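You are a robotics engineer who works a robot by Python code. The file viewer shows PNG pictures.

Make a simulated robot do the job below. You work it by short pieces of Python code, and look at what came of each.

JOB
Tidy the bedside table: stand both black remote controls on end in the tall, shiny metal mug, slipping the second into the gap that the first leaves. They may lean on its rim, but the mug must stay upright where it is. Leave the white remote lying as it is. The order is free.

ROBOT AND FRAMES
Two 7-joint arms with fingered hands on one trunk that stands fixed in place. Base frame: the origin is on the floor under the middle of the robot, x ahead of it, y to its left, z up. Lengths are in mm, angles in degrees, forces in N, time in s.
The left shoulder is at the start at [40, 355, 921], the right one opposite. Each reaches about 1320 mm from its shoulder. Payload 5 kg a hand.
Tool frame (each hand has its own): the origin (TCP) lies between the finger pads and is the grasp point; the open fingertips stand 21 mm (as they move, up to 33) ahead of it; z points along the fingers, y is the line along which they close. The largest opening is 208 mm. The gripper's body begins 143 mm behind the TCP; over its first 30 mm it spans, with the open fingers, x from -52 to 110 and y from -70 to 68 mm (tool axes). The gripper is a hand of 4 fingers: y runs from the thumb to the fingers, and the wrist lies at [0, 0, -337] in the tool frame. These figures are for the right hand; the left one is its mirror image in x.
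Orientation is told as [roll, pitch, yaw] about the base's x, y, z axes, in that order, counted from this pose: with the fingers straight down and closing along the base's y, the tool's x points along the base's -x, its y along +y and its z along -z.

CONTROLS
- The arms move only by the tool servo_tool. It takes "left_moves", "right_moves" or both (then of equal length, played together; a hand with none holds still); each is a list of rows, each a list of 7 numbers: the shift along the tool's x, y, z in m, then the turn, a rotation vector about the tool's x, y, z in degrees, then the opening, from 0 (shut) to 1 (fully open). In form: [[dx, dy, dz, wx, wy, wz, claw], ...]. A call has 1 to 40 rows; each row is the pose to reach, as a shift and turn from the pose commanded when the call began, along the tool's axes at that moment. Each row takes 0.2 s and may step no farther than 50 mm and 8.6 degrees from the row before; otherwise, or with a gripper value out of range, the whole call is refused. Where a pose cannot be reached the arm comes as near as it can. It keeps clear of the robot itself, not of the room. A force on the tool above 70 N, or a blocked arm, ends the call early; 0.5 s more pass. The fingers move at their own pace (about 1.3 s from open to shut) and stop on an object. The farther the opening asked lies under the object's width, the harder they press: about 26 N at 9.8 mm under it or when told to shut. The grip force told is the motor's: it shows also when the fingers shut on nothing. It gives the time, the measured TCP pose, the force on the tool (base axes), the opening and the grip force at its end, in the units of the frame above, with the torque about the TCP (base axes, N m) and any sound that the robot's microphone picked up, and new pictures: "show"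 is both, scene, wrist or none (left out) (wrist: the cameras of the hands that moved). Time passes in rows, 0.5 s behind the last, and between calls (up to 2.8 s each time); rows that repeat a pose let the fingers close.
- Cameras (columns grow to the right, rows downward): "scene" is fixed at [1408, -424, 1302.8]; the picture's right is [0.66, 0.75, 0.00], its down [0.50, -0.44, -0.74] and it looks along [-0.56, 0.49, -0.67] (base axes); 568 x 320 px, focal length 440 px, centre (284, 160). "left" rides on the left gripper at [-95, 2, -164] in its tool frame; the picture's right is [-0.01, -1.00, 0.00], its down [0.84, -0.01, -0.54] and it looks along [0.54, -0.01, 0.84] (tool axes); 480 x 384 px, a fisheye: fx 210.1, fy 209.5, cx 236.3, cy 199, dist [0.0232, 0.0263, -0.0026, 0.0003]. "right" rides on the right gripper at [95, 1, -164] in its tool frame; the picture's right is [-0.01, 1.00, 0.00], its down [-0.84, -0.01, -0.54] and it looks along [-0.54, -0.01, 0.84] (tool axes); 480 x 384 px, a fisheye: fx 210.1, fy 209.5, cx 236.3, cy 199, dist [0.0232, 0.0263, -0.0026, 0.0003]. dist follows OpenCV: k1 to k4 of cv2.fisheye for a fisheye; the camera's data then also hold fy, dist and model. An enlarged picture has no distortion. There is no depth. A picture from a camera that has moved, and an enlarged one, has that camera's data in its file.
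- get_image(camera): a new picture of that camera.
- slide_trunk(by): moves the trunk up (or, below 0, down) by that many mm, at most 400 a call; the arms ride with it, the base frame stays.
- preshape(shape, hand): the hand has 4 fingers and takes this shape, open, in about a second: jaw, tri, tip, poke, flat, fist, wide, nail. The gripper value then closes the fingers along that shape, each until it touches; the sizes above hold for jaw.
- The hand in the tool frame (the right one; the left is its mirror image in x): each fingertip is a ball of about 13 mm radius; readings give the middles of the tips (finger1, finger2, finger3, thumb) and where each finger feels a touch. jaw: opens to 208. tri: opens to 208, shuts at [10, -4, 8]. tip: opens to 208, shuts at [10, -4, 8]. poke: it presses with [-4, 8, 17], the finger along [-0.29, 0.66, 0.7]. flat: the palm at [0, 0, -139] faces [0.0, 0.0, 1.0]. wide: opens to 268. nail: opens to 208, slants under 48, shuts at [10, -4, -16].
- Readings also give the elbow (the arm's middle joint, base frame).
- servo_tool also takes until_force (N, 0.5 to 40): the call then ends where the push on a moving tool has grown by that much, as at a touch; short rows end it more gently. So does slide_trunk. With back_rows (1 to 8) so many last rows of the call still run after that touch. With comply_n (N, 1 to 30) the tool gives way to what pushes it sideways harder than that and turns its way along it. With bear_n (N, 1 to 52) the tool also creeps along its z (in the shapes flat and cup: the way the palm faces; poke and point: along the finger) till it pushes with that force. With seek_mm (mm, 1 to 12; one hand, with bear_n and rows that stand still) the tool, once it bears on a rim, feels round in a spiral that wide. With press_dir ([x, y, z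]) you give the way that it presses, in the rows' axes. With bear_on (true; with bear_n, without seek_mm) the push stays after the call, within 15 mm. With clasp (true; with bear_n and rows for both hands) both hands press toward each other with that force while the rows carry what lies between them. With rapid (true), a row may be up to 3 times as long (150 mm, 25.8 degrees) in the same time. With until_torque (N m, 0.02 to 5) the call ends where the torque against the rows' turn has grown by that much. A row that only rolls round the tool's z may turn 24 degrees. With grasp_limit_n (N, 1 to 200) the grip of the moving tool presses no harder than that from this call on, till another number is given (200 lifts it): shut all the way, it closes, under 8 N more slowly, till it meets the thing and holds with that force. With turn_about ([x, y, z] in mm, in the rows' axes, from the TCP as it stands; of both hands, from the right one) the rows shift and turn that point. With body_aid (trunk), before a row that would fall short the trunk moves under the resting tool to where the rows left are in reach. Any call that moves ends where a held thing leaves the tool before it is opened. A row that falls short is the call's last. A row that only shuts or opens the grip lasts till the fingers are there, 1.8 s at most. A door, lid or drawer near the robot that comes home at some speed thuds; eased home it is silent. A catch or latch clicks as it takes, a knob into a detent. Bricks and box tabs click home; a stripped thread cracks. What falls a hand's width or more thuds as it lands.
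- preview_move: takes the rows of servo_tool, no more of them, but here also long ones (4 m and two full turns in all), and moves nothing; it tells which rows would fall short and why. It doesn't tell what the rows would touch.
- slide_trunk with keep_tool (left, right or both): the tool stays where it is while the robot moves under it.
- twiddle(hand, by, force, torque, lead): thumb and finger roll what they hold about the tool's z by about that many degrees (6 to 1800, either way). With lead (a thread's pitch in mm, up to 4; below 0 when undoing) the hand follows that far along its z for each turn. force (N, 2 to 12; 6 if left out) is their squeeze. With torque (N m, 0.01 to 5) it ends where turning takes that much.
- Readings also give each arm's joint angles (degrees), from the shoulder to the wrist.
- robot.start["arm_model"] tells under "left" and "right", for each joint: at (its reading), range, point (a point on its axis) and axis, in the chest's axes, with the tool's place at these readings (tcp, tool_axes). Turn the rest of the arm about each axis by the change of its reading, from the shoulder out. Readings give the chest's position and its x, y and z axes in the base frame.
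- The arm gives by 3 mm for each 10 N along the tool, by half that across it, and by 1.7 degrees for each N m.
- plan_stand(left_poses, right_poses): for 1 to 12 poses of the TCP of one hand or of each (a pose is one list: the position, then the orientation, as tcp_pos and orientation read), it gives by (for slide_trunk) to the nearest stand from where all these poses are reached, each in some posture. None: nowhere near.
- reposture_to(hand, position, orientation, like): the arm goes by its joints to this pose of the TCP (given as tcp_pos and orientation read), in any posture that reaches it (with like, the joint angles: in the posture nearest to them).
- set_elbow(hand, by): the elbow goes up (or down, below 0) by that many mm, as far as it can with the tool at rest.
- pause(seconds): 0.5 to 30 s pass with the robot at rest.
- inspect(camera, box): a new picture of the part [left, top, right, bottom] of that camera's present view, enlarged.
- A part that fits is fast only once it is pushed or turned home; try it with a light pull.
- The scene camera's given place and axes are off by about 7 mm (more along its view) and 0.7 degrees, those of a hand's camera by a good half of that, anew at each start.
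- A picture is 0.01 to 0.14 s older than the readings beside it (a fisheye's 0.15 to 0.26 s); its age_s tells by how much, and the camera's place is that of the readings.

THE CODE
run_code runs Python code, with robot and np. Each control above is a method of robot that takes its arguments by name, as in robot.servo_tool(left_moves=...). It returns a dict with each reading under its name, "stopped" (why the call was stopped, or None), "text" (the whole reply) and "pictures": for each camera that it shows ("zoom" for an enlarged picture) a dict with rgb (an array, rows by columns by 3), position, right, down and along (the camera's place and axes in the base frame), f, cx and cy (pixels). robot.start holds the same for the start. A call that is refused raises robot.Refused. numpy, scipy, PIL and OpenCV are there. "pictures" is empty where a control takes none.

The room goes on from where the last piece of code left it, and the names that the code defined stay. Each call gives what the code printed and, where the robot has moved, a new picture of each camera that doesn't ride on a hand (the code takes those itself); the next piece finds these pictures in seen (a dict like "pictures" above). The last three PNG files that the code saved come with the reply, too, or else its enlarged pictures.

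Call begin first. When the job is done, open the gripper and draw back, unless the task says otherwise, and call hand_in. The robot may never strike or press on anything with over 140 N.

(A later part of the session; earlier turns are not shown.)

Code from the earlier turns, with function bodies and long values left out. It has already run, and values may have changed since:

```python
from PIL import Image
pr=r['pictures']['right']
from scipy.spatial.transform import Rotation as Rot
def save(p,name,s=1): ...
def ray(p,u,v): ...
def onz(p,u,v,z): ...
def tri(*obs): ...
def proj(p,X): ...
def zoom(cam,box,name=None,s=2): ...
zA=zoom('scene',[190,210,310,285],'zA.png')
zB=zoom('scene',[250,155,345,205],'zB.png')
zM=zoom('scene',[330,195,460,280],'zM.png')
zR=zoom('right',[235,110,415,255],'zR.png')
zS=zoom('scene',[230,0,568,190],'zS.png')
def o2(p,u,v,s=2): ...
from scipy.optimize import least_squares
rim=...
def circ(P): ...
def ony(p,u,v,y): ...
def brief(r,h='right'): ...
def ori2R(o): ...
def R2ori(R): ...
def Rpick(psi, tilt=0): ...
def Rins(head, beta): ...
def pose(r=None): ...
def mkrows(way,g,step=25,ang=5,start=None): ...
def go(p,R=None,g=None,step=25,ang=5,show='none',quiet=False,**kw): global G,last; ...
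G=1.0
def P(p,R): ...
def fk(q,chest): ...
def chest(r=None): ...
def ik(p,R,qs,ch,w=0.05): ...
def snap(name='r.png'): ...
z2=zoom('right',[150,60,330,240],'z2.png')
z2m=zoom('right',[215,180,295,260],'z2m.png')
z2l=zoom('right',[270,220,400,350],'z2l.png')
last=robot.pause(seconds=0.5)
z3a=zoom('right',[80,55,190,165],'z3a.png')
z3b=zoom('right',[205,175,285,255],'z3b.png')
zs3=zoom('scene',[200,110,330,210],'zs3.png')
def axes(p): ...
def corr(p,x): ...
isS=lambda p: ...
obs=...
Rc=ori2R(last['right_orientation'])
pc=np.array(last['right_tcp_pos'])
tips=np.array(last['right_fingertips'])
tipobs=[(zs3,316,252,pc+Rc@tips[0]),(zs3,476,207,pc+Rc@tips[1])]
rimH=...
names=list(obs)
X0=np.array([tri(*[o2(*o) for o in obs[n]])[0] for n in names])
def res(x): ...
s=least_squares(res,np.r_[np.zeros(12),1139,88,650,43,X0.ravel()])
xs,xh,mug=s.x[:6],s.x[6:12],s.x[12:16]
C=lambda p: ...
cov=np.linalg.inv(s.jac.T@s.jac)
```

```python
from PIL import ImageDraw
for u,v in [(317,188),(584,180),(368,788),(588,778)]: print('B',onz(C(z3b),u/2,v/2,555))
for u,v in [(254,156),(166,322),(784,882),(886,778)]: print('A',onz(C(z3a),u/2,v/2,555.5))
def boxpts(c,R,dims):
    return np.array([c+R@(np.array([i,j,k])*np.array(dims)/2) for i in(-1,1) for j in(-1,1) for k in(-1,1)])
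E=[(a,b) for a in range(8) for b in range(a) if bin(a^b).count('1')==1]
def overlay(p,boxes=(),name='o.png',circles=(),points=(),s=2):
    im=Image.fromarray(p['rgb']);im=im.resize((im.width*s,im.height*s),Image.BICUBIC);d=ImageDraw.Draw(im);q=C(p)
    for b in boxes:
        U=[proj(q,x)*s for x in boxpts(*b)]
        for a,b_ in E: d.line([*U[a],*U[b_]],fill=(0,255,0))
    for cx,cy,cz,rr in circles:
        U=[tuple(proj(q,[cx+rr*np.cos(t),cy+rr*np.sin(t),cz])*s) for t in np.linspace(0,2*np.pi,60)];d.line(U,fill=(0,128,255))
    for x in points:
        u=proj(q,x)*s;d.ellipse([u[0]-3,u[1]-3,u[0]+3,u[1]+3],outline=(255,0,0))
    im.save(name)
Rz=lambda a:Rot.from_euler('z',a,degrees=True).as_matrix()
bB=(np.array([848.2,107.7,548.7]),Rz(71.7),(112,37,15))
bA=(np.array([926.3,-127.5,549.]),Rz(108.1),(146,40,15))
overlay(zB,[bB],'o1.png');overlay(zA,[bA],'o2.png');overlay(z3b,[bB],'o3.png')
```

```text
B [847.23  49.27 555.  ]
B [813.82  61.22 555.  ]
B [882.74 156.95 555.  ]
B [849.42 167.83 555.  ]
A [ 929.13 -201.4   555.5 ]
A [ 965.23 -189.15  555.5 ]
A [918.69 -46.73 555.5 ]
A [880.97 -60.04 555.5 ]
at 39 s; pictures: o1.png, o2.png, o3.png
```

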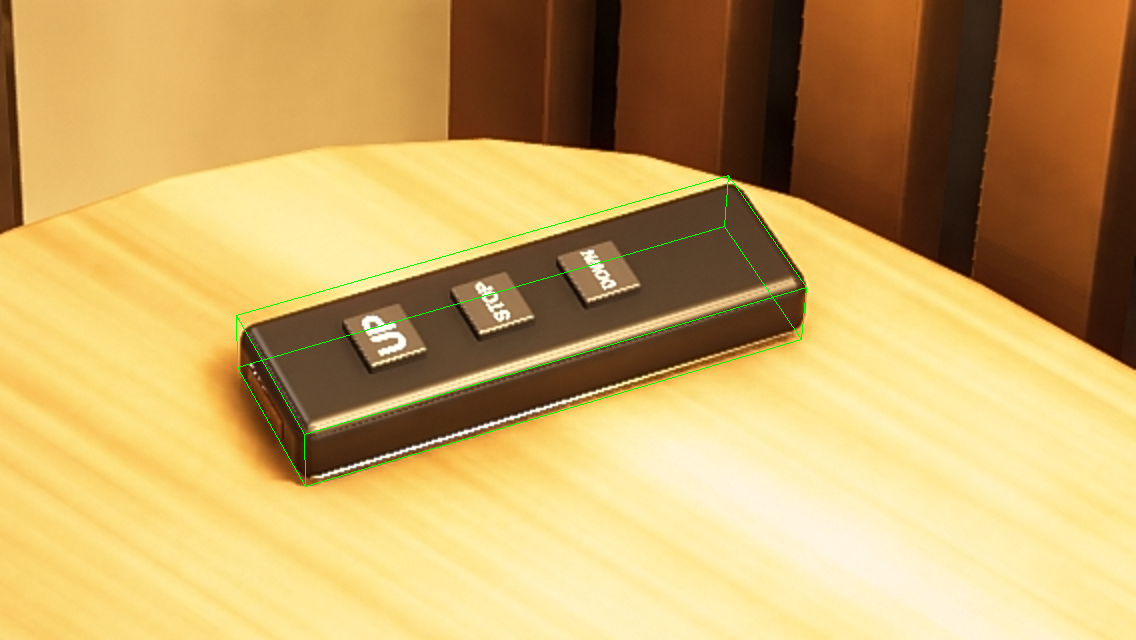

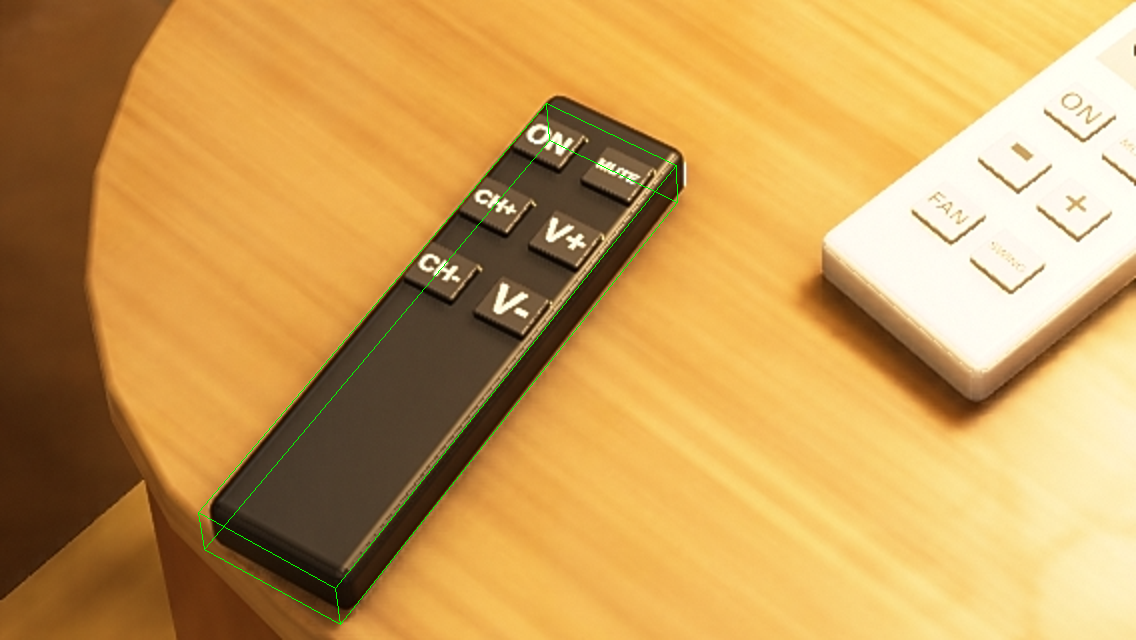

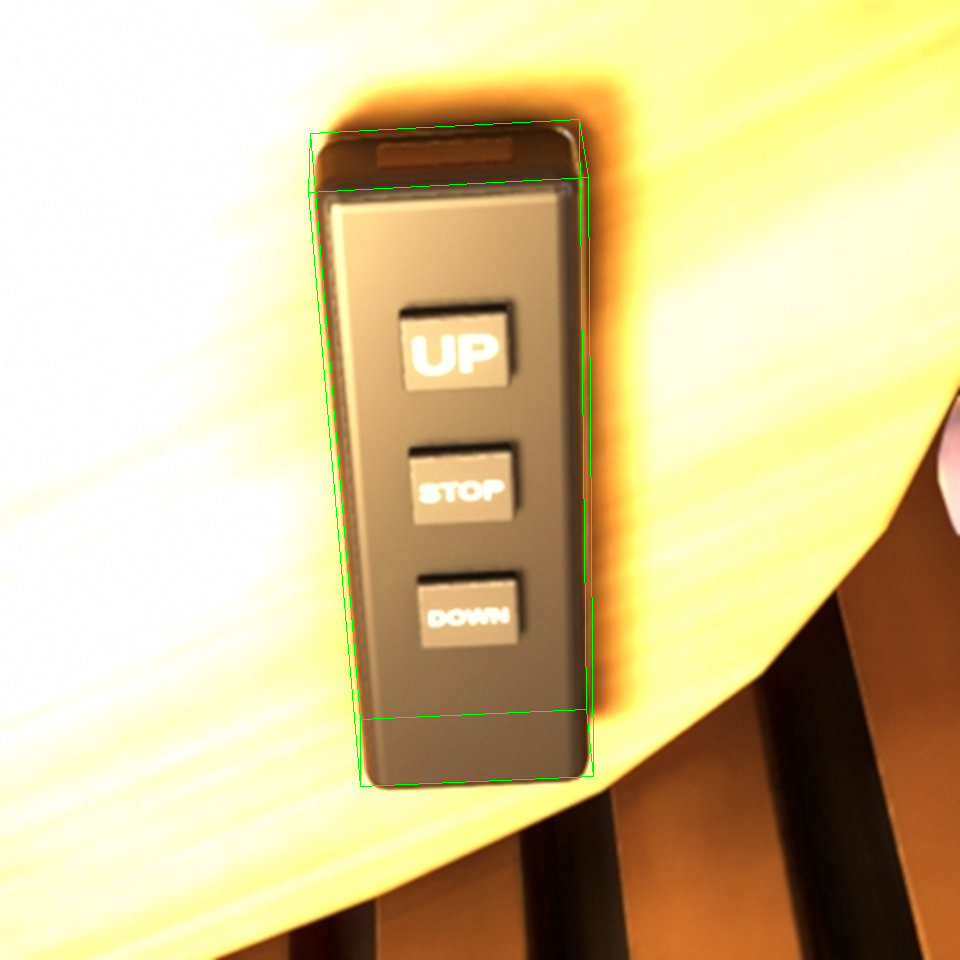

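```python
bB=(np.array([848.4,108.6,549.]),Rz(71.7),(113,35.5,15))
bA=(np.array([923.5,-124.3,549.]),Rz(108.6),(149,39.5,15))
PIN=np.array([-29,0,8.])
def gop(pin,R=None,**kw):
    if R is None: R=pose()[1]
    return go(np.array(pin,float)-R@PIN,R,**kw)
def pinpos():
    p,R=pose();return p+R@PIN
def settle(t=0.8):
    global last
    last=robot.pause(seconds=t);return last
dB=bB[1][:,0];PgB=bB[0]-dB*(56.5-12.5)
RB=Rpick(71.7,2)
gop([PgB[0],PgB[1],590],RB,g=0.29,step=12)
settle();brief(last);print(pinpos(),PgB)
z4=zoom('right',[165,130,315,280]);overlay(z4,[bB],'o1.png',points=[pose()[0]+pose()[1]@np.array(t) for t in last['right_fingertips']])
zs4=zoom('scene',[230,130,340,210]);overlay(zs4,[bB],'o2.png',points=[pose()[0]+pose()[1]@np.array(t) for t in last['right_fingertips']])
```

```text
t 41.2 stop None pos [824.5, 42.3, 598.7] ori [0.0, 2.0, 71.7] F [0.6, -0.3, -0.5] T [0.02, -0.02, -0.01] gap 60.1 gf 0.1
  tips [[29.4, 42.8, 8.7], [-29.4, 42.0, 8.2], [-28.9, -41.3, 8.3], [29.1, -41.5, 7.7]] q [137.4, 3.2, -86.3, 65.6, 107.5, -104.7, -96.7] elb [605.8, -347.3, 817.7]
t 42.0 stop None pos [824.4, 42.5, 599.1] ori [0.0, 1.9, 71.7] F [-1.3, 0.3, -1.1] T [0.0, 0.0, -0.01] gap 60.1 gf 0.1
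  tips [[29.4, 42.8, 8.7], [-29.4, 42.0, 8.2], [-28.9, -41.3, 8.3], [29.1, -41.5, 7.7]] q [137.4, 3.3, -86.2, 65.7, 107.5, -104.7, -96.7] elb [605.5, -348.8, 821.4]
[833.42  69.77 590.14] [834.58  66.83 549.  ]
at 42 s; pictures: scene, o1.png, o2.png
```

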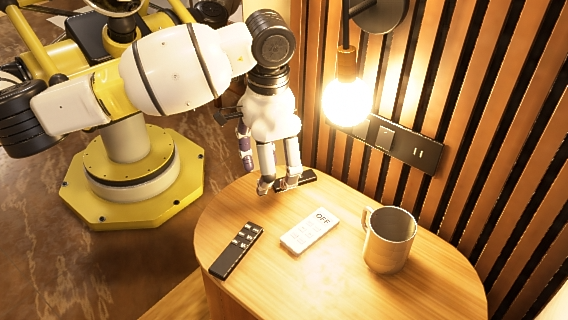

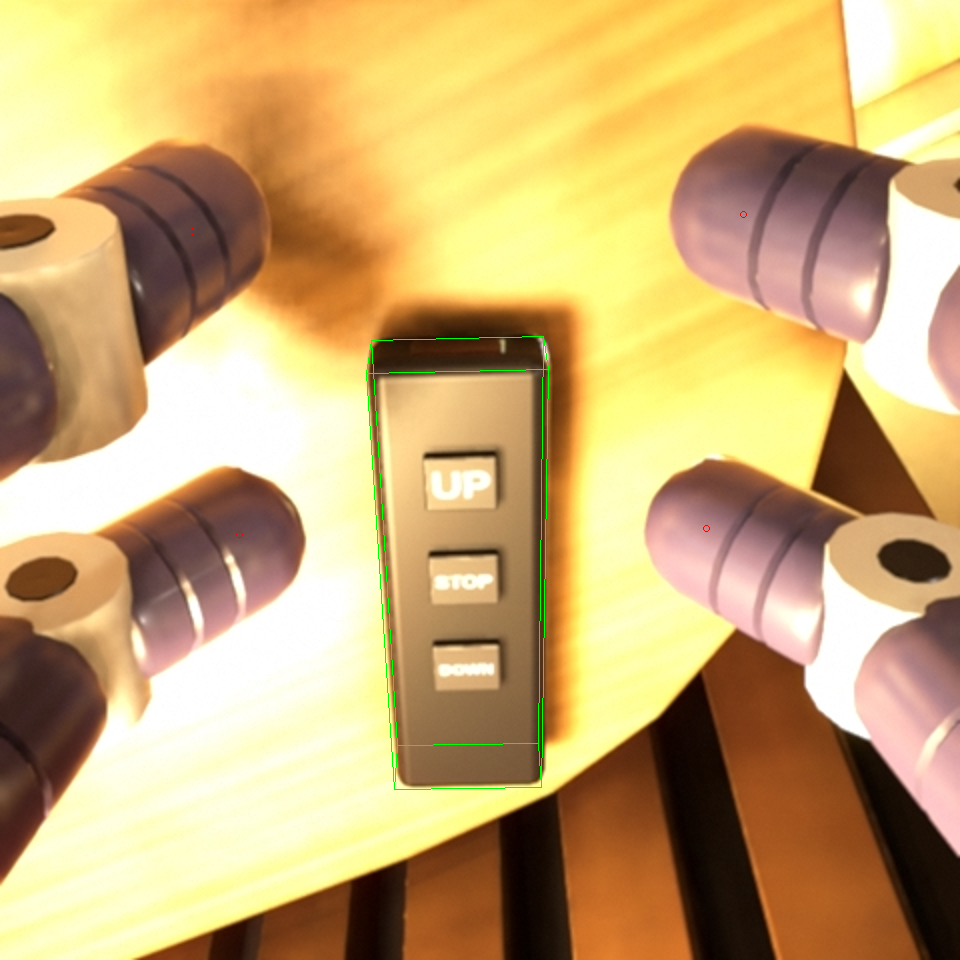

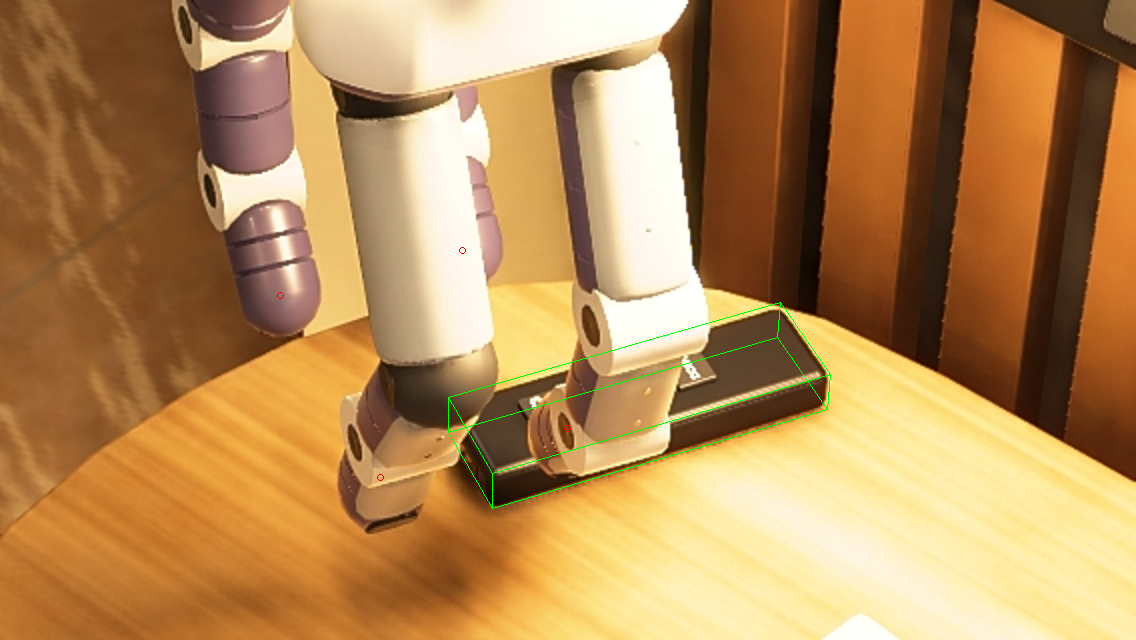

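```python
gop([PgB[0],PgB[1],565],RB,step=8); settle(); print(pinpos())
gop([PgB[0],PgB[1],548],RB,step=2,until_force=3); print(last['text'][:1500]); settle(); brief(last); print(pinpos())
```

```text
t 43.7 stop None pos [827.6, 39.0, 573.6] ori [0.0, 1.9, 71.8] F [0.1, 0.2, -0.5] T [-0.02, 0.01, -0.01] gap 60.1 gf 0.0
  tips [[29.4, 42.8, 8.7], [-29.4, 42.0, 8.2], [-28.9, -41.3, 8.3], [29.1, -41.5, 7.7]] q [136.7, 4.3, -87.4, 67.8, 107.3, -103.0, -96.1] elb [610.4, -357.8, 808.8]
[836.72  66.17 564.64]
t 46.3 stop stopped in row 7 (right hand): the force on the tool changed by as much as was asked; the commanded pose now lies on the row's line, as far along as the tool got pos [827.1, 39.1, 564.7] ori [0.0, 1.8, 71.7] F [0.6, 0.8, -0.2] T [-0.02, -0.01, -0.03] gap 60.3 gf 0.1
  tips [[29.4, 42.8, 8.7], [-29.2, 43.7, 8.5], [-29.1, -43.0, 7.6], [29.1, -41.5, 7.7]] q [136.1, 4.6, -87.4, 68.7, 106.8, -102.5, -95.6] elb [615.1, -359.1, 802.1]
clock: 46.3
left_tcp_pos: [291.5, 633.9, 539.4]
left_orientation: [0.0, 0.2, 0.0]
left_ft_force: [-0.2, 0.4, -0.1]
left_ft_torque: [0.03, -0.01, 0.0]
left_finger_gap: 208.0
left_gripper_force: 0.0
left_shape: jaw
left_fingertips: [[-28.2, 116.0, 8.7], [29.1, 116.9, 7.7], [28.9, -116.3, 8.1], [-28.8, -116.9, 8.1]]
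left_joint angles: [93.2, 131.7, -37.5, 139.9, -53.4, 99.0, -71.7]
left_elbow: [-152.5, 751.0, 781.5]
right_tcp_pos: [827.1, 39.1, 564.7]
right_orientation: [0.0, 1.8, 71.7]
right_ft_force: [0.6, 0.8, -0.2]
right_ft_torque: [-0.02, -0.01, -0.03]
right_finger_gap: 60.3
right_gripper_force: 0.1
right_shape: jaw
right_fingertips: [[29.4, 42.8, 8.7], [-29.2, 43.7, 8.5], [-29.1, -43.0, 7.6], [29.1, -41.5, 7.7]]
right_joint angles: [136.1, 4.6, -87.4, 68.7, 106.8, -102.5, -95.6]
right_elbow: [615.1, -359.1, 802.1]
right joints allow a turn about the tool's z of: [290.0, -70.0]
trunk travel left (down, up): [-16.0, 605.0]
chest position: [112.1, 0.3, 639.2]
chest axes: [[0.8959, 0.0, -0.4443], [-0.0001, 1.0, 0.0], [0.4443, 0.0, 0.8959]]
stopped in row 7 (right hand): the force on the tool changed by as much as was asked; the commanded pose now lies on the row's line, as far along as the tool got
t 47.1 stop None pos [827.1, 39.0, 564.8] ori [-0.1, 1.8, 71.7] F [-0.4, -0.1, -0.3] T [0.01, -0.04, 0.01] gap 60.3 gf 0.1
  tips [[29.4, 42.8, 8.7], [-29.2, 43.7, 8.5], [-29.1, -43.0, 7.6], [29.1, -41.5, 7.7]] q [136.1, 4.6, -87.4, 68.7, 106.8, -102.5, -95.6] elb [615.1, -359.1, 802.1]
[836.14  66.28 555.89]
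at 47 s; pictures: scene
```

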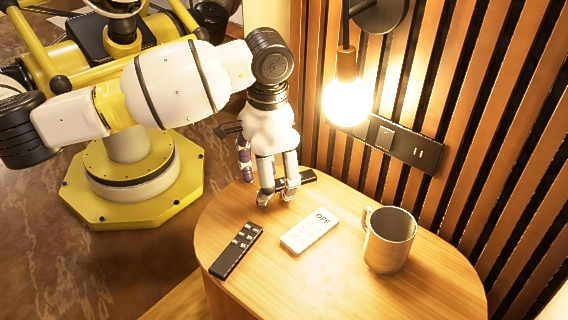

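```python
def rel(dp,g=None,n=1,hold=0,**kw):
    global last,G
    if g is None: g=G
    G=g;p,R=pose();d=R.T@np.array(dp,float)/1000
    rows=[[*map(float,d*(i/n)),0,0,0,float(g)] for i in range(1,n+1)];rows+= [rows[-1]]*hold
    last=robot.servo_tool(right_moves=rows,**kw);brief(last);return last
rel([-1,0.3,-0.7],hold=1)
rel([0,0,0],g=0.20,hold=1)
rel([0,0,0],g=0.115,hold=3)
print([l for l in last['text'].split('\n') if 'touch' in l or 'sound' in l])
z5=zoom('right',[165,130,315,280]);overlay(z5,[bB],'o1.png')
zs5=zoom('scene',[240,150,330,215]);overlay(zs5,[bB],'o2.png')
```

```text
t 47.8 stop None pos [825.3, 36.0, 563.3] ori [-0.1, 1.7, 71.7] F [1.3, 0.4, 3.4] T [0.12, -0.04, 0.01] gap 60.4 gf 0.0
  tips [[29.4, 42.8, 8.7], [-29.2, 43.7, 8.5], [-29.1, -43.0, 7.6], [29.1, -41.5, 7.7]] q [136.0, 4.6, -87.3, 68.9, 106.8, -102.6, -95.4] elb [615.1, -359.1, 802.1]
   {'right_touch': [None, [-37.2, 41.6, 23.3], [-36.9, -41.9, 22.9], None]}
t 49.3 stop None pos [825.1, 36.2, 563.3] ori [0.0, 2.0, 71.7] F [-0.6, 0.8, 1.8] T [0.06, -0.05, 0.02] gap 42.4 gf 0.1
  tips [[29.4, 33.9, 9.1], [-29.5, 34.3, 7.8], [-29.2, -34.1, 7.7], [28.8, -33.5, 8.1]] q [136.0, 4.4, -87.4, 68.6, 106.8, -102.8, -95.5] elb [609.4, -358.1, 805.3]
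   {'right_touch': [None, [-36.8, 32.3, 23.3], [-36.9, -31.7, 22.7], None]}
t 51.6 stop None pos [825.3, 36.1, 562.9] ori [0.0, 2.0, 71.7] F [0.5, 0.1, 1.0] T [0.09, 0.0, 0.01] gap 27.9 gf 11.2
  tips [[28.8, 11.0, 2.4], [-28.3, 27.3, 8.6], [-29.2, -28.2, 7.9], [28.9, -17.7, 4.1]] q [136.0, 4.5, -87.4, 68.7, 106.8, -102.7, -95.5] elb [609.4, -358.1, 805.3]
   {'right_touch': [None, [-29.4, 18.2, 8.9], [-30.0, -19.4, 8.9], None]}
['right_touch: [-, [-29.4, 18.2, 8.9], [-30.0, -19.4, 8.9], -]']
at 52 s; pictures: scene, o1.png, o2.png
```

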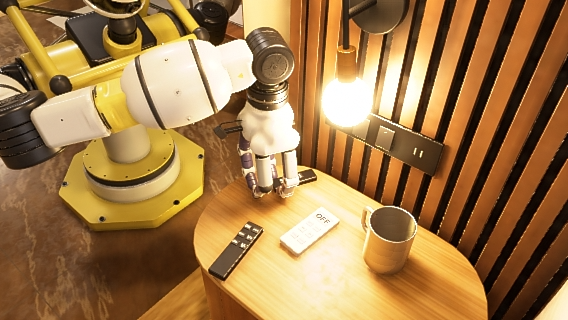

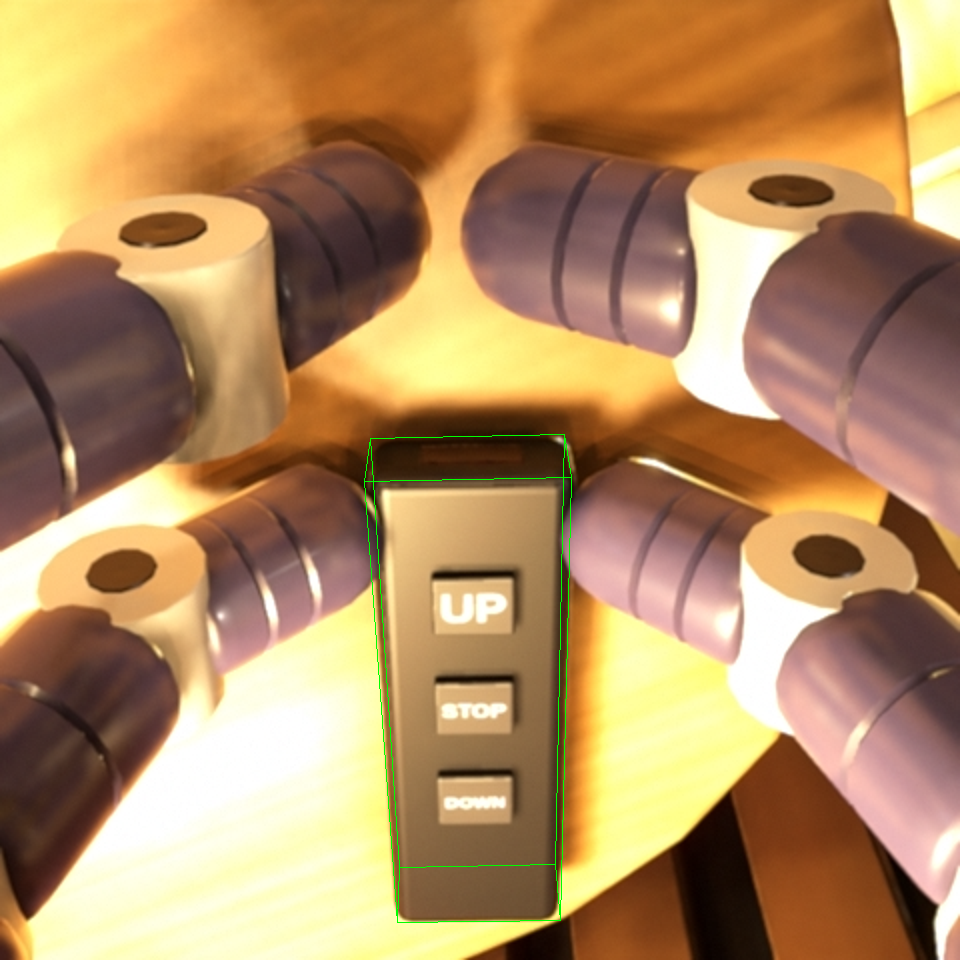

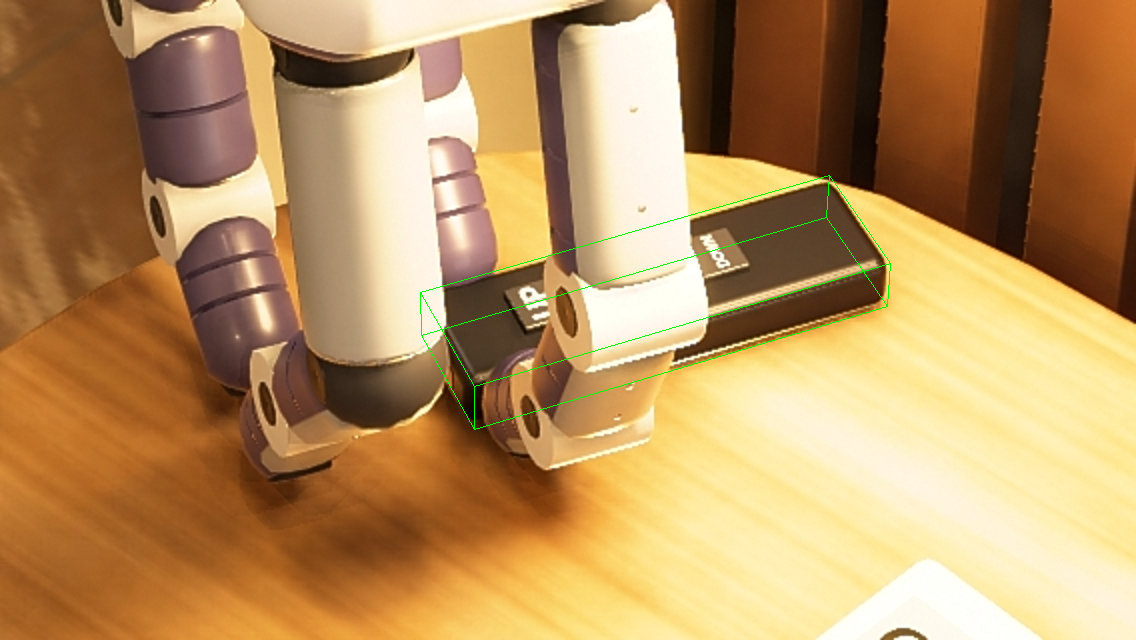

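```python
rel([0,0,0],g=0.06,hold=2)
rel([0,0,15],n=4,hold=2)
z5=zoom('right',[165,130,315,280]);overlay(z5,[bB],'o1.png')
zs5=zoom('scene',[240,150,330,215]);overlay(zs5,[bB],'o2.png')
```

```text
t 57.2 stop None pos [824.8, 38.9, 564.3] ori [0.0, 2.1, 71.7] F [-0.2, 0.5, 0.6] T [0.01, -0.02, 0.03] gap 26.3 gf 25.9
  tips [[29.6, 5.1, 1.0], [-28.8, 26.7, 7.7], [-29.2, -28.2, 7.9], [29.5, -14.6, 3.5]] q [136.0, 4.4, -87.4, 68.6, 106.8, -102.8, -95.5] elb [609.4, -358.1, 805.3]
   {'right_touch': [None, [-29.3, 18.0, 7.6], [-29.7, -18.0, 7.9], None]}
t 58.5 stop None pos [824.3, 37.1, 579.2] ori [0.1, 2.1, 71.7] F [-0.3, 0.0, -1.2] T [-0.03, 0.04, -0.01] gap 26.3 gf 26.3
  tips [[29.6, 5.1, 1.0], [-28.8, 26.7, 7.7], [-29.2, -28.2, 7.9], [29.5, -14.6, 3.5]] q [136.7, 3.9, -86.7, 67.3, 107.1, -104.1, -96.0] elb [608.3, -352.7, 809.0]
   {'right_touch': [None, [-28.7, 18.0, 8.3], [-29.8, -18.1, 8.4], None]}
at 59 s; pictures: scene, o1.png, o2.png
```

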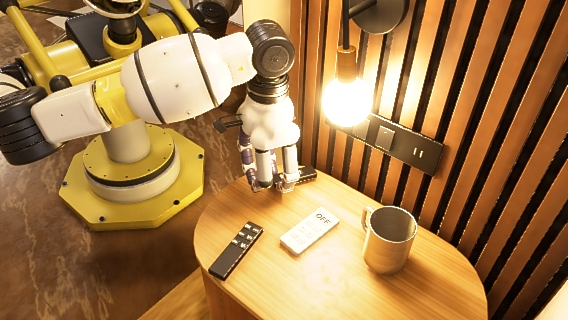

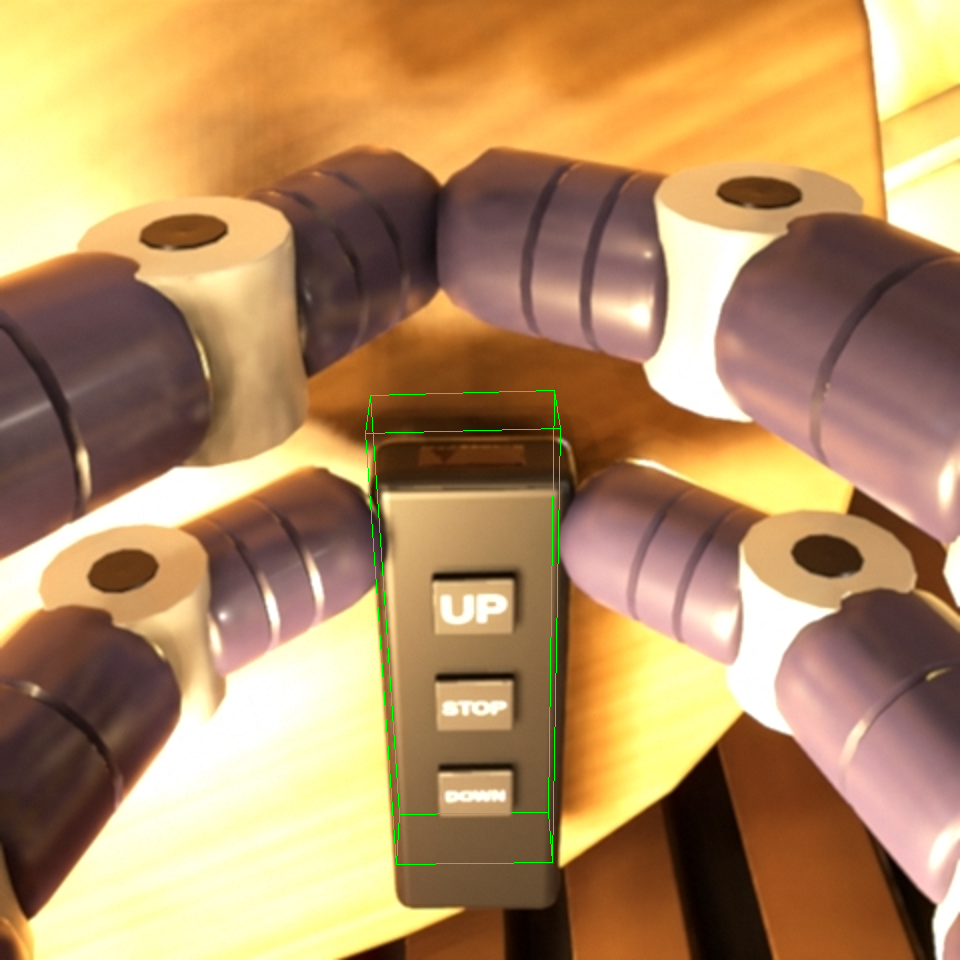

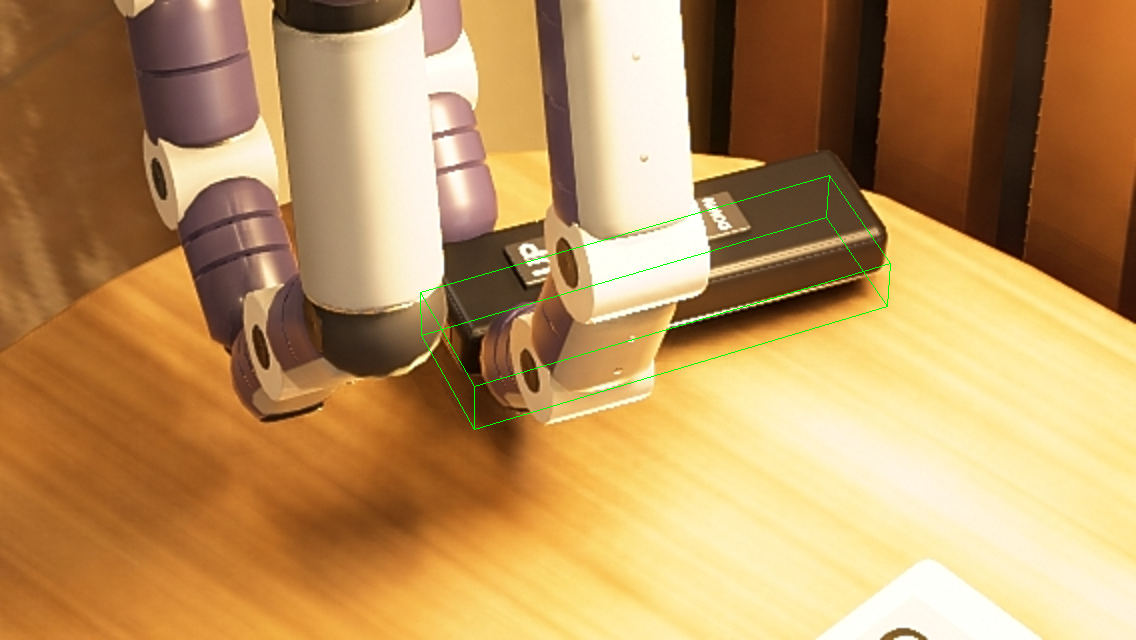

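```python
go([824,30,625],RB,step=12)
go([835,-50,640],Rpick(71.7,0),step=15)
v=snap('r.png')
def toolpt(p,u,v_,x):
    o,d=ray(C(p),u,v_);P_,R=pose();o=R.T@(o-P_);d=R.T@d;return o+d*(x-o[0])/d[0]
ch=chest();
for h in (55,60,65,70):
  for z in (697,830):
    q,e=ik(np.array([1160,105,z]),Rins(h,6),np.array([120,10,-70,50,90,-30,90.]),ch);print(h,z,q,round(e,1),fk(q,ch)[2][3])
```

```text
t 62.6 stop None pos [826.4, 29.0, 620.1] ori [0.1, 2.4, 71.7] F [2.9, -1.0, -7.1] T [0.04, 0.55, -0.03] gap 26.3 gf 26.0
  tips [[29.6, 5.1, 1.0], [-28.8, 26.7, 7.7], [-29.2, -28.2, 7.9], [29.5, -14.6, 3.5]] q [140.2, 3.5, -87.6, 64.4, 109.9, -105.7, -98.0] elb [597.1, -349.0, 838.3]
   {'right_touch': [None, [-28.9, 17.5, 7.9], [-29.7, -17.5, 8.6], None]}
t 64.5 stop None pos [833.4, -48.6, 643.0] ori [-0.1, -0.6, 71.8] F [1.3, 0.3, -2.0] T [-0.06, 0.08, 0.03] gap 26.3 gf 26.5
  tips [[29.6, 5.1, 1.0], [-28.8, 26.7, 7.7], [-29.2, -28.2, 7.9], [29.5, -14.6, 3.5]] q [141.0, 12.7, -85.8, 71.0, 110.0, -105.6, -99.7] elb [592.6, -430.6, 833.9]
   {'right_touch': [None, [-28.5, 17.4, 7.6], [-29.9, -17.0, 8.7], None]}
55 697 [110.55  16.38 -64.46  66.19  95.01 -26.61  70.34] 0.0 [ 629.81 -466.09  588.51]
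55 830 [119.48  13.26 -62.04  59.44  97.3  -33.63  71.71] 0.0 [ 634.68 -439.49  667.79]
60 697 [107.77  13.44 -56.34  60.92 102.56 -34.41  55.91] 0.1 [ 632.53 -442.92  568.24]
60 830 [117.74  10.54 -55.41  53.63 103.82 -40.12  59.12] 0.1 [ 638.71 -417.67  656.24]
65 697 [107.05  10.42 -50.54  54.49 107.98 -42.15  45.13] 0.1 [ 635.79 -418.43  564.34]
65 830 [117.6    7.45 -50.11  46.27 108.93 -47.13  48.57] 0.1 [ 641.14 -392.35  657.75]
70 697 [107.99   7.24 -46.33  46.42 112.38 -50.    36.05] 0.1 [ 639.55 -392.05  574.24]
70 830 [119.21   3.8  -45.87  36.31 113.31 -54.8   38.77] 0.1 [ 641.21 -361.64  674.16]
at 65 s; pictures: scene, r.png
```

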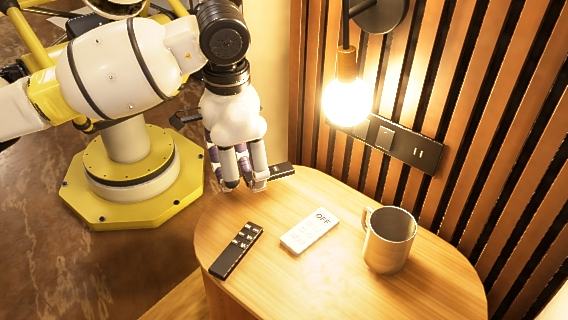

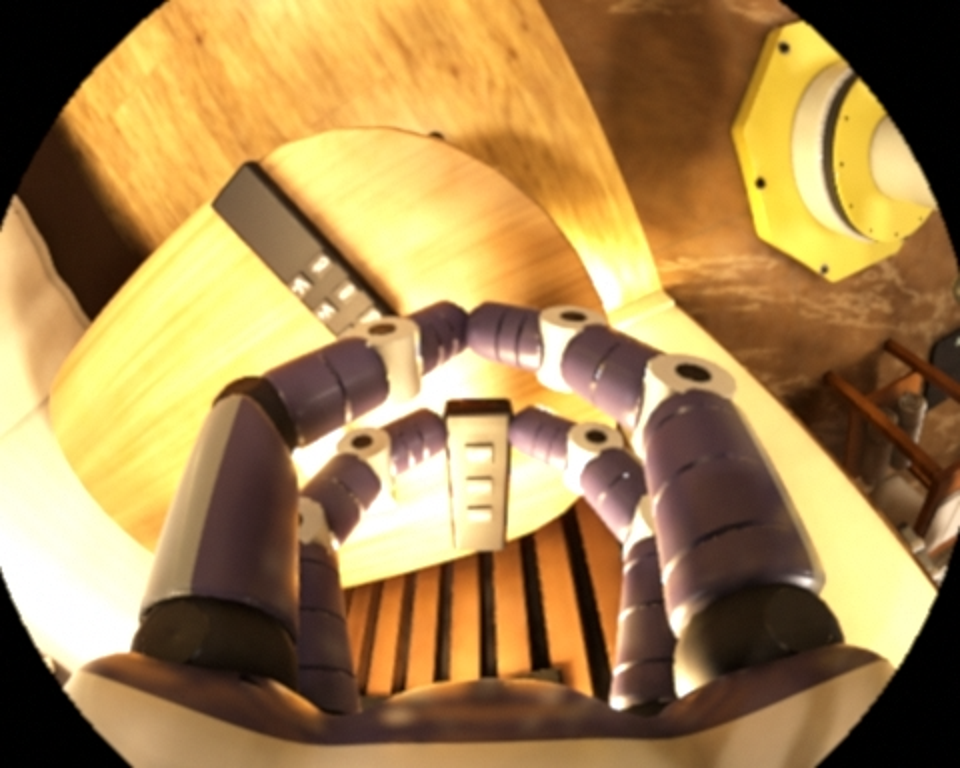

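```python
settle();brief(last)
print('PIP1',toolpt(v,347,186,43),'DIP1',toolpt(v,286,158,43),'DIP2',toolpt(v,297,219,-15),'DIP3',toolpt(v,181,221,-15),'outer',toolpt(v,368,190,43),toolpt(v,106,202,38),toolpt(v,420,315,35))
o,d1=ray(C(zS),308/2,342/2);o,d2=ray(C(zS),480/2,342/2);print('bulb r',np.linalg.norm(np.array([975,120,839])-o)*np.arccos(d1@d2)/2)
print('bulb',*tri(o2(C(zS),394,342),o2(C(z2l),320,510),o2(C(pr),868,560)))
p,R=pose()
way=[([850,-70,640],Rpick(0,0)),([860,-80,640],Rpick(-60,0)),([880,-80,645],Rpick(-115,0))]
rows=mkrows(way,0.06,ang=8);print(len(rows),robot.preview_move(right_moves=rows)['text'])
q=np.array(last['right_joint angles']);ch=chest()
for p_,R_ in way+[([960,-90,700],Rins(65,60)),([1030,-70,760],Rins(65,30)),([1080,-40,790],Rins(65,6)),([1150,95,795],Rins(65,6))]:
    q,e=ik(np.array(p_),R_,q,ch);print(q,round(e,1),fk(q,ch)[2][3],fk(q,ch)[2][5])
```

```text
t 68.2 stop None pos [833.2, -48.4, 643.2] ori [-0.2, -0.5, 71.8] F [0.5, 0.0, -0.4] T [-0.07, 0.06, -0.01] gap 26.3 gf 25.9
  tips [[29.6, 5.1, 1.0], [-28.8, 26.7, 7.7], [-29.2, -28.2, 7.9], [29.5, -14.6, 3.5]] q [141.0, 12.6, -85.8, 71.0, 110.0, -105.7, -99.7] elb [591.4, -428.9, 835.7]
   {'right_touch': [None, [-29.0, 18.0, 7.9], [-29.5, -18.2, 8.4], None]}
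PIP1 [ 43.    65.94 -68.61] DIP1 [ 43.    37.27 -23.7 ] DIP2 [-15.    52.97 -23.49] DIP3 [-15.   -51.65 -22.72] outer [ 43.    78.28 -73.69] [ 38.   -81.43 -72.47] [  35.     64.98 -148.42]
bulb r 47.83348778000762
bulb [973.06 123.71 839.41] [np.float64(1.5652363154310864), np.float64(6.314386144899944), np.float64(5.893332461690266)]
24 right hand would fall short: row 24 (row 24: joint 6, 7 at its end (1 is at the shoulder); short by 3.0 mm and 105.0 degrees; another posture of the arm reaches the last pose; with body_aid the robot looks for a place from which the rows are in reach)
right fingertips at the last pose, as now bent (base frame): [[898.0, -56.0, 645.0], [892.0, -118.0, 638.0], [842.0, -94.0, 638.0], [880.0, -48.0, 643.0]]
[ 145.51   13.5   -94.73   69.47  115.73 -101.66  -32.56] 0.0 [ 575.67 -437.57  866.34] [850.07 -69.97 977.17]
[ 149.95   13.02 -103.24   68.25  121.84  -97.59   23.53] 0.0 [ 559.12 -434.17  895.63] [860.1  -79.95 977.17]
[ 153.59    9.92 -111.79   63.57  128.41  -94.79   73.15] 0.0 [ 546.95 -408.35  919.9 ] [880.12 -79.98 982.17]
[ 150.24   24.82 -104.06   69.55  129.02  -73.35   68.24] 0.0 [ 535.56 -535.77  882.4 ] [ 888.87 -242.76  992.04]
[139.98  33.56 -93.39  73.19 133.23 -50.21  59.35] 0.0 [ 542.22 -605.39  799.97] [ 906.69 -334.63  928.65]
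[123.61  33.77 -77.82  73.47 139.63 -33.41  43.88] 0.0 [ 572.16 -607.63  687.22] [ 938.35 -343.92  825.31]
[124.32  15.52 -77.22  52.82 139.64 -35.    39.82] 0.0 [ 627.74 -456.02  700.6 ] [1008.31 -208.92  830.26]
at 68 s; pictures: scene
```

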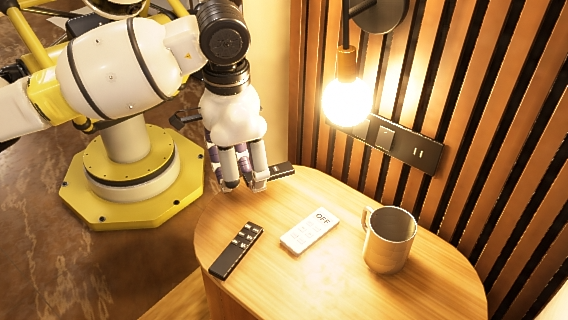

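```python
for p_,R_ in way:
    go(p_,R_,step=15,ang=4)
v=snap('r.png')
```

```text
t 74.4 stop None pos [850.6, -70.7, 640.8] ori [0.1, 0.2, -0.1] F [0.4, -1.0, -0.8] T [0.15, 0.17, -0.01] gap 26.3 gf 26.1
  tips [[29.6, 5.1, 1.0], [-28.8, 26.7, 7.7], [-29.2, -28.2, 7.9], [29.5, -14.6, 3.5]] q [144.1, 13.4, -93.8, 69.1, 114.9, -102.0, -32.5] elb [579.0, -436.3, 865.5]
   {'right_touch': [None, [-28.5, 17.6, 7.8], [-30.4, -18.2, 8.1], None]}
t 77.9 stop None pos [859.8, -78.6, 639.2] ori [-0.1, -0.2, -60.1] F [0.9, 0.2, -1.2] T [0.06, 0.07, -0.01] gap 26.3 gf 25.7
  tips [[29.6, 5.1, 1.0], [-28.8, 26.7, 7.7], [-29.2, -28.2, 7.9], [29.5, -14.6, 3.5]] q [148.8, 12.9, -102.0, 68.1, 120.6, -98.2, 24.1] elb [558.7, -434.3, 892.2]
   {'right_touch': [None, [-28.8, 17.9, 7.5], [-29.9, -18.0, 8.3], None]}
t 81.2 stop None pos [880.5, -80.8, 645.0] ori [-0.2, 0.4, -114.8] F [-0.2, 0.8, -0.5] T [0.08, -0.03, 0.01] gap 26.3 gf 25.9
  tips [[29.6, 5.1, 1.0], [-28.8, 26.7, 7.7], [-29.2, -28.2, 7.9], [29.5, -14.6, 3.5]] q [152.7, 10.4, -110.2, 63.7, 127.2, -95.1, 73.4] elb [549.7, -414.1, 914.5]
   {'right_touch': [None, [-28.8, 18.3, 8.3], [-29.8, -17.9, 8.0], None]}
at 82 s; pictures: scene, r.png
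```

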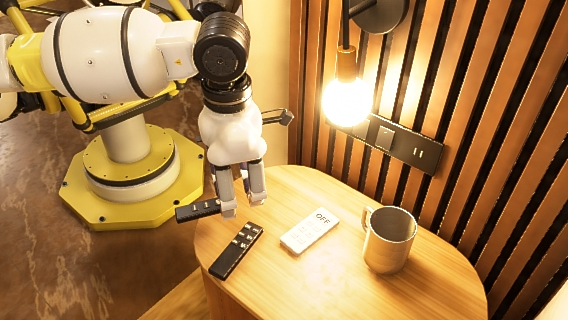

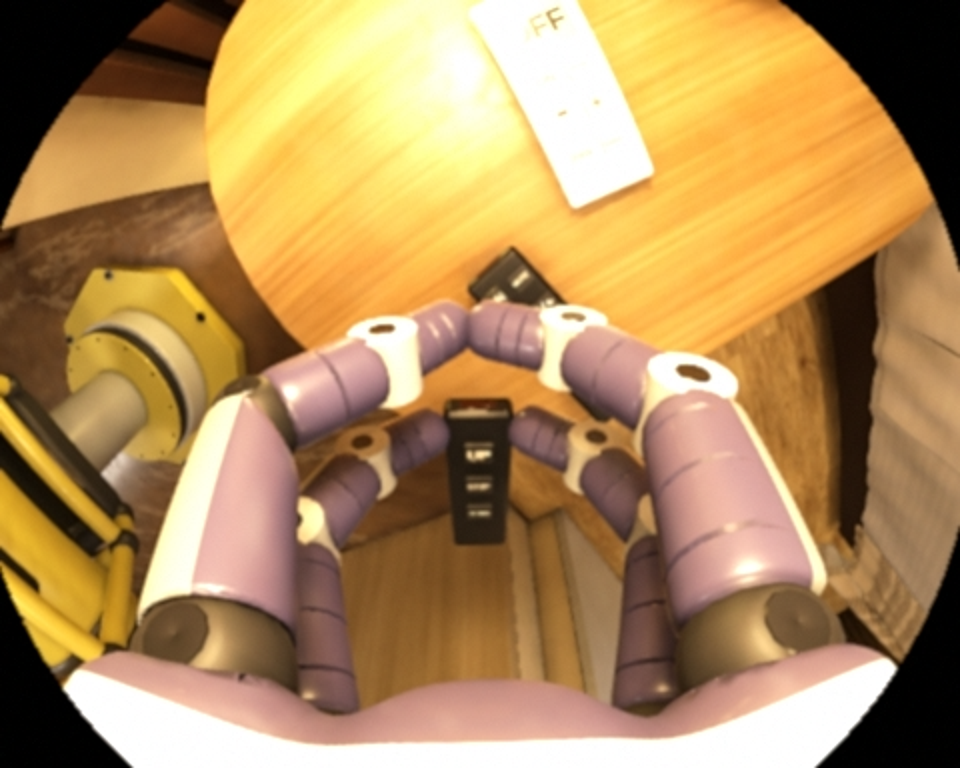

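```python
for p_,R_ in [([960,-90,700],Rins(65,60)),([1040,-60,755],Rins(65,30)),([1100,-15,790],Rins(65,10))]:
    go(p_,R_,step=12,ang=3)
settle();brief(last)
v=snap('r.png')
zs6=zoom('scene',[270,110,450,280],'zs6.png')
z6=zoom('right',[170,130,310,290],'z6.png')
```

```text
t 86.3 stop None pos [959.8, -88.8, 701.1] ori [0.2, 29.6, -115.0] F [-0.5, 0.2, -0.6] T [-0.03, -0.04, -0.01] gap 26.3 gf 26.0
  tips [[29.6, 5.1, 1.0], [-28.8, 26.7, 7.7], [-29.2, -28.2, 7.9], [29.5, -14.6, 3.5]] q [148.6, 24.7, -101.8, 69.4, 126.8, -74.5, 69.2] elb [538.5, -536.9, 878.8]
   {'right_touch': [None, [-29.7, 17.9, 9.0], [-29.8, -18.1, 8.3], None]}
t 89.0 stop None pos [1040.7, -60.3, 752.5] ori [0.0, 60.0, -115.1] F [0.7, 0.1, -2.7] T [0.25, -0.09, 0.08] gap 26.3 gf 26.1
  tips [[29.6, 5.1, 1.0], [-28.8, 26.7, 7.7], [-29.2, -28.2, 7.9], [29.5, -14.6, 3.5]] q [138.9, 32.1, -92.3, 71.6, 132.0, -50.3, 59.5] elb [549.5, -595.9, 793.1]
   {'right_touch': [None, [-28.8, 17.7, 8.1], [-30.3, -17.6, 7.9], None]}
t 91.0 stop None pos [1099.0, -14.8, 792.0] ori [0.8, 79.9, -114.0] F [-0.1, 0.3, -1.9] T [0.0, 0.0, -0.01] gap 26.3 gf 25.8
  tips [[29.6, 5.1, 1.0], [-28.8, 26.7, 7.7], [-29.2, -28.2, 7.9], [29.5, -14.6, 3.5]] q [127.0, 29.1, -80.5, 67.0, 138.5, -37.3, 45.7] elb [586.3, -568.1, 715.2]
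   {'right_touch': [None, [-29.5, 17.9, 7.6], [-30.4, -17.7, 7.9], None]}
t 91.9 stop None pos [1098.9, -15.2, 792.4] ori [0.8, 80.0, -114.0] F [-0.2, 0.2, -0.4] T [0.0, 0.01, 0.01] gap 26.3 gf 25.9
  tips [[29.6, 5.1, 1.0], [-28.8, 26.7, 7.7], [-29.2, -28.2, 7.9], [29.5, -14.6, 3.5]] q [127.0, 29.1, -80.5, 67.0, 138.5, -37.3, 45.7] elb [587.1, -570.7, 713.9]
   {'right_touch': [None, [-28.6, 17.8, 8.3], [-30.1, -17.0, 8.4], None]}
at 94 s; pictures: scene, r.png, zs6.png, z6.png
```

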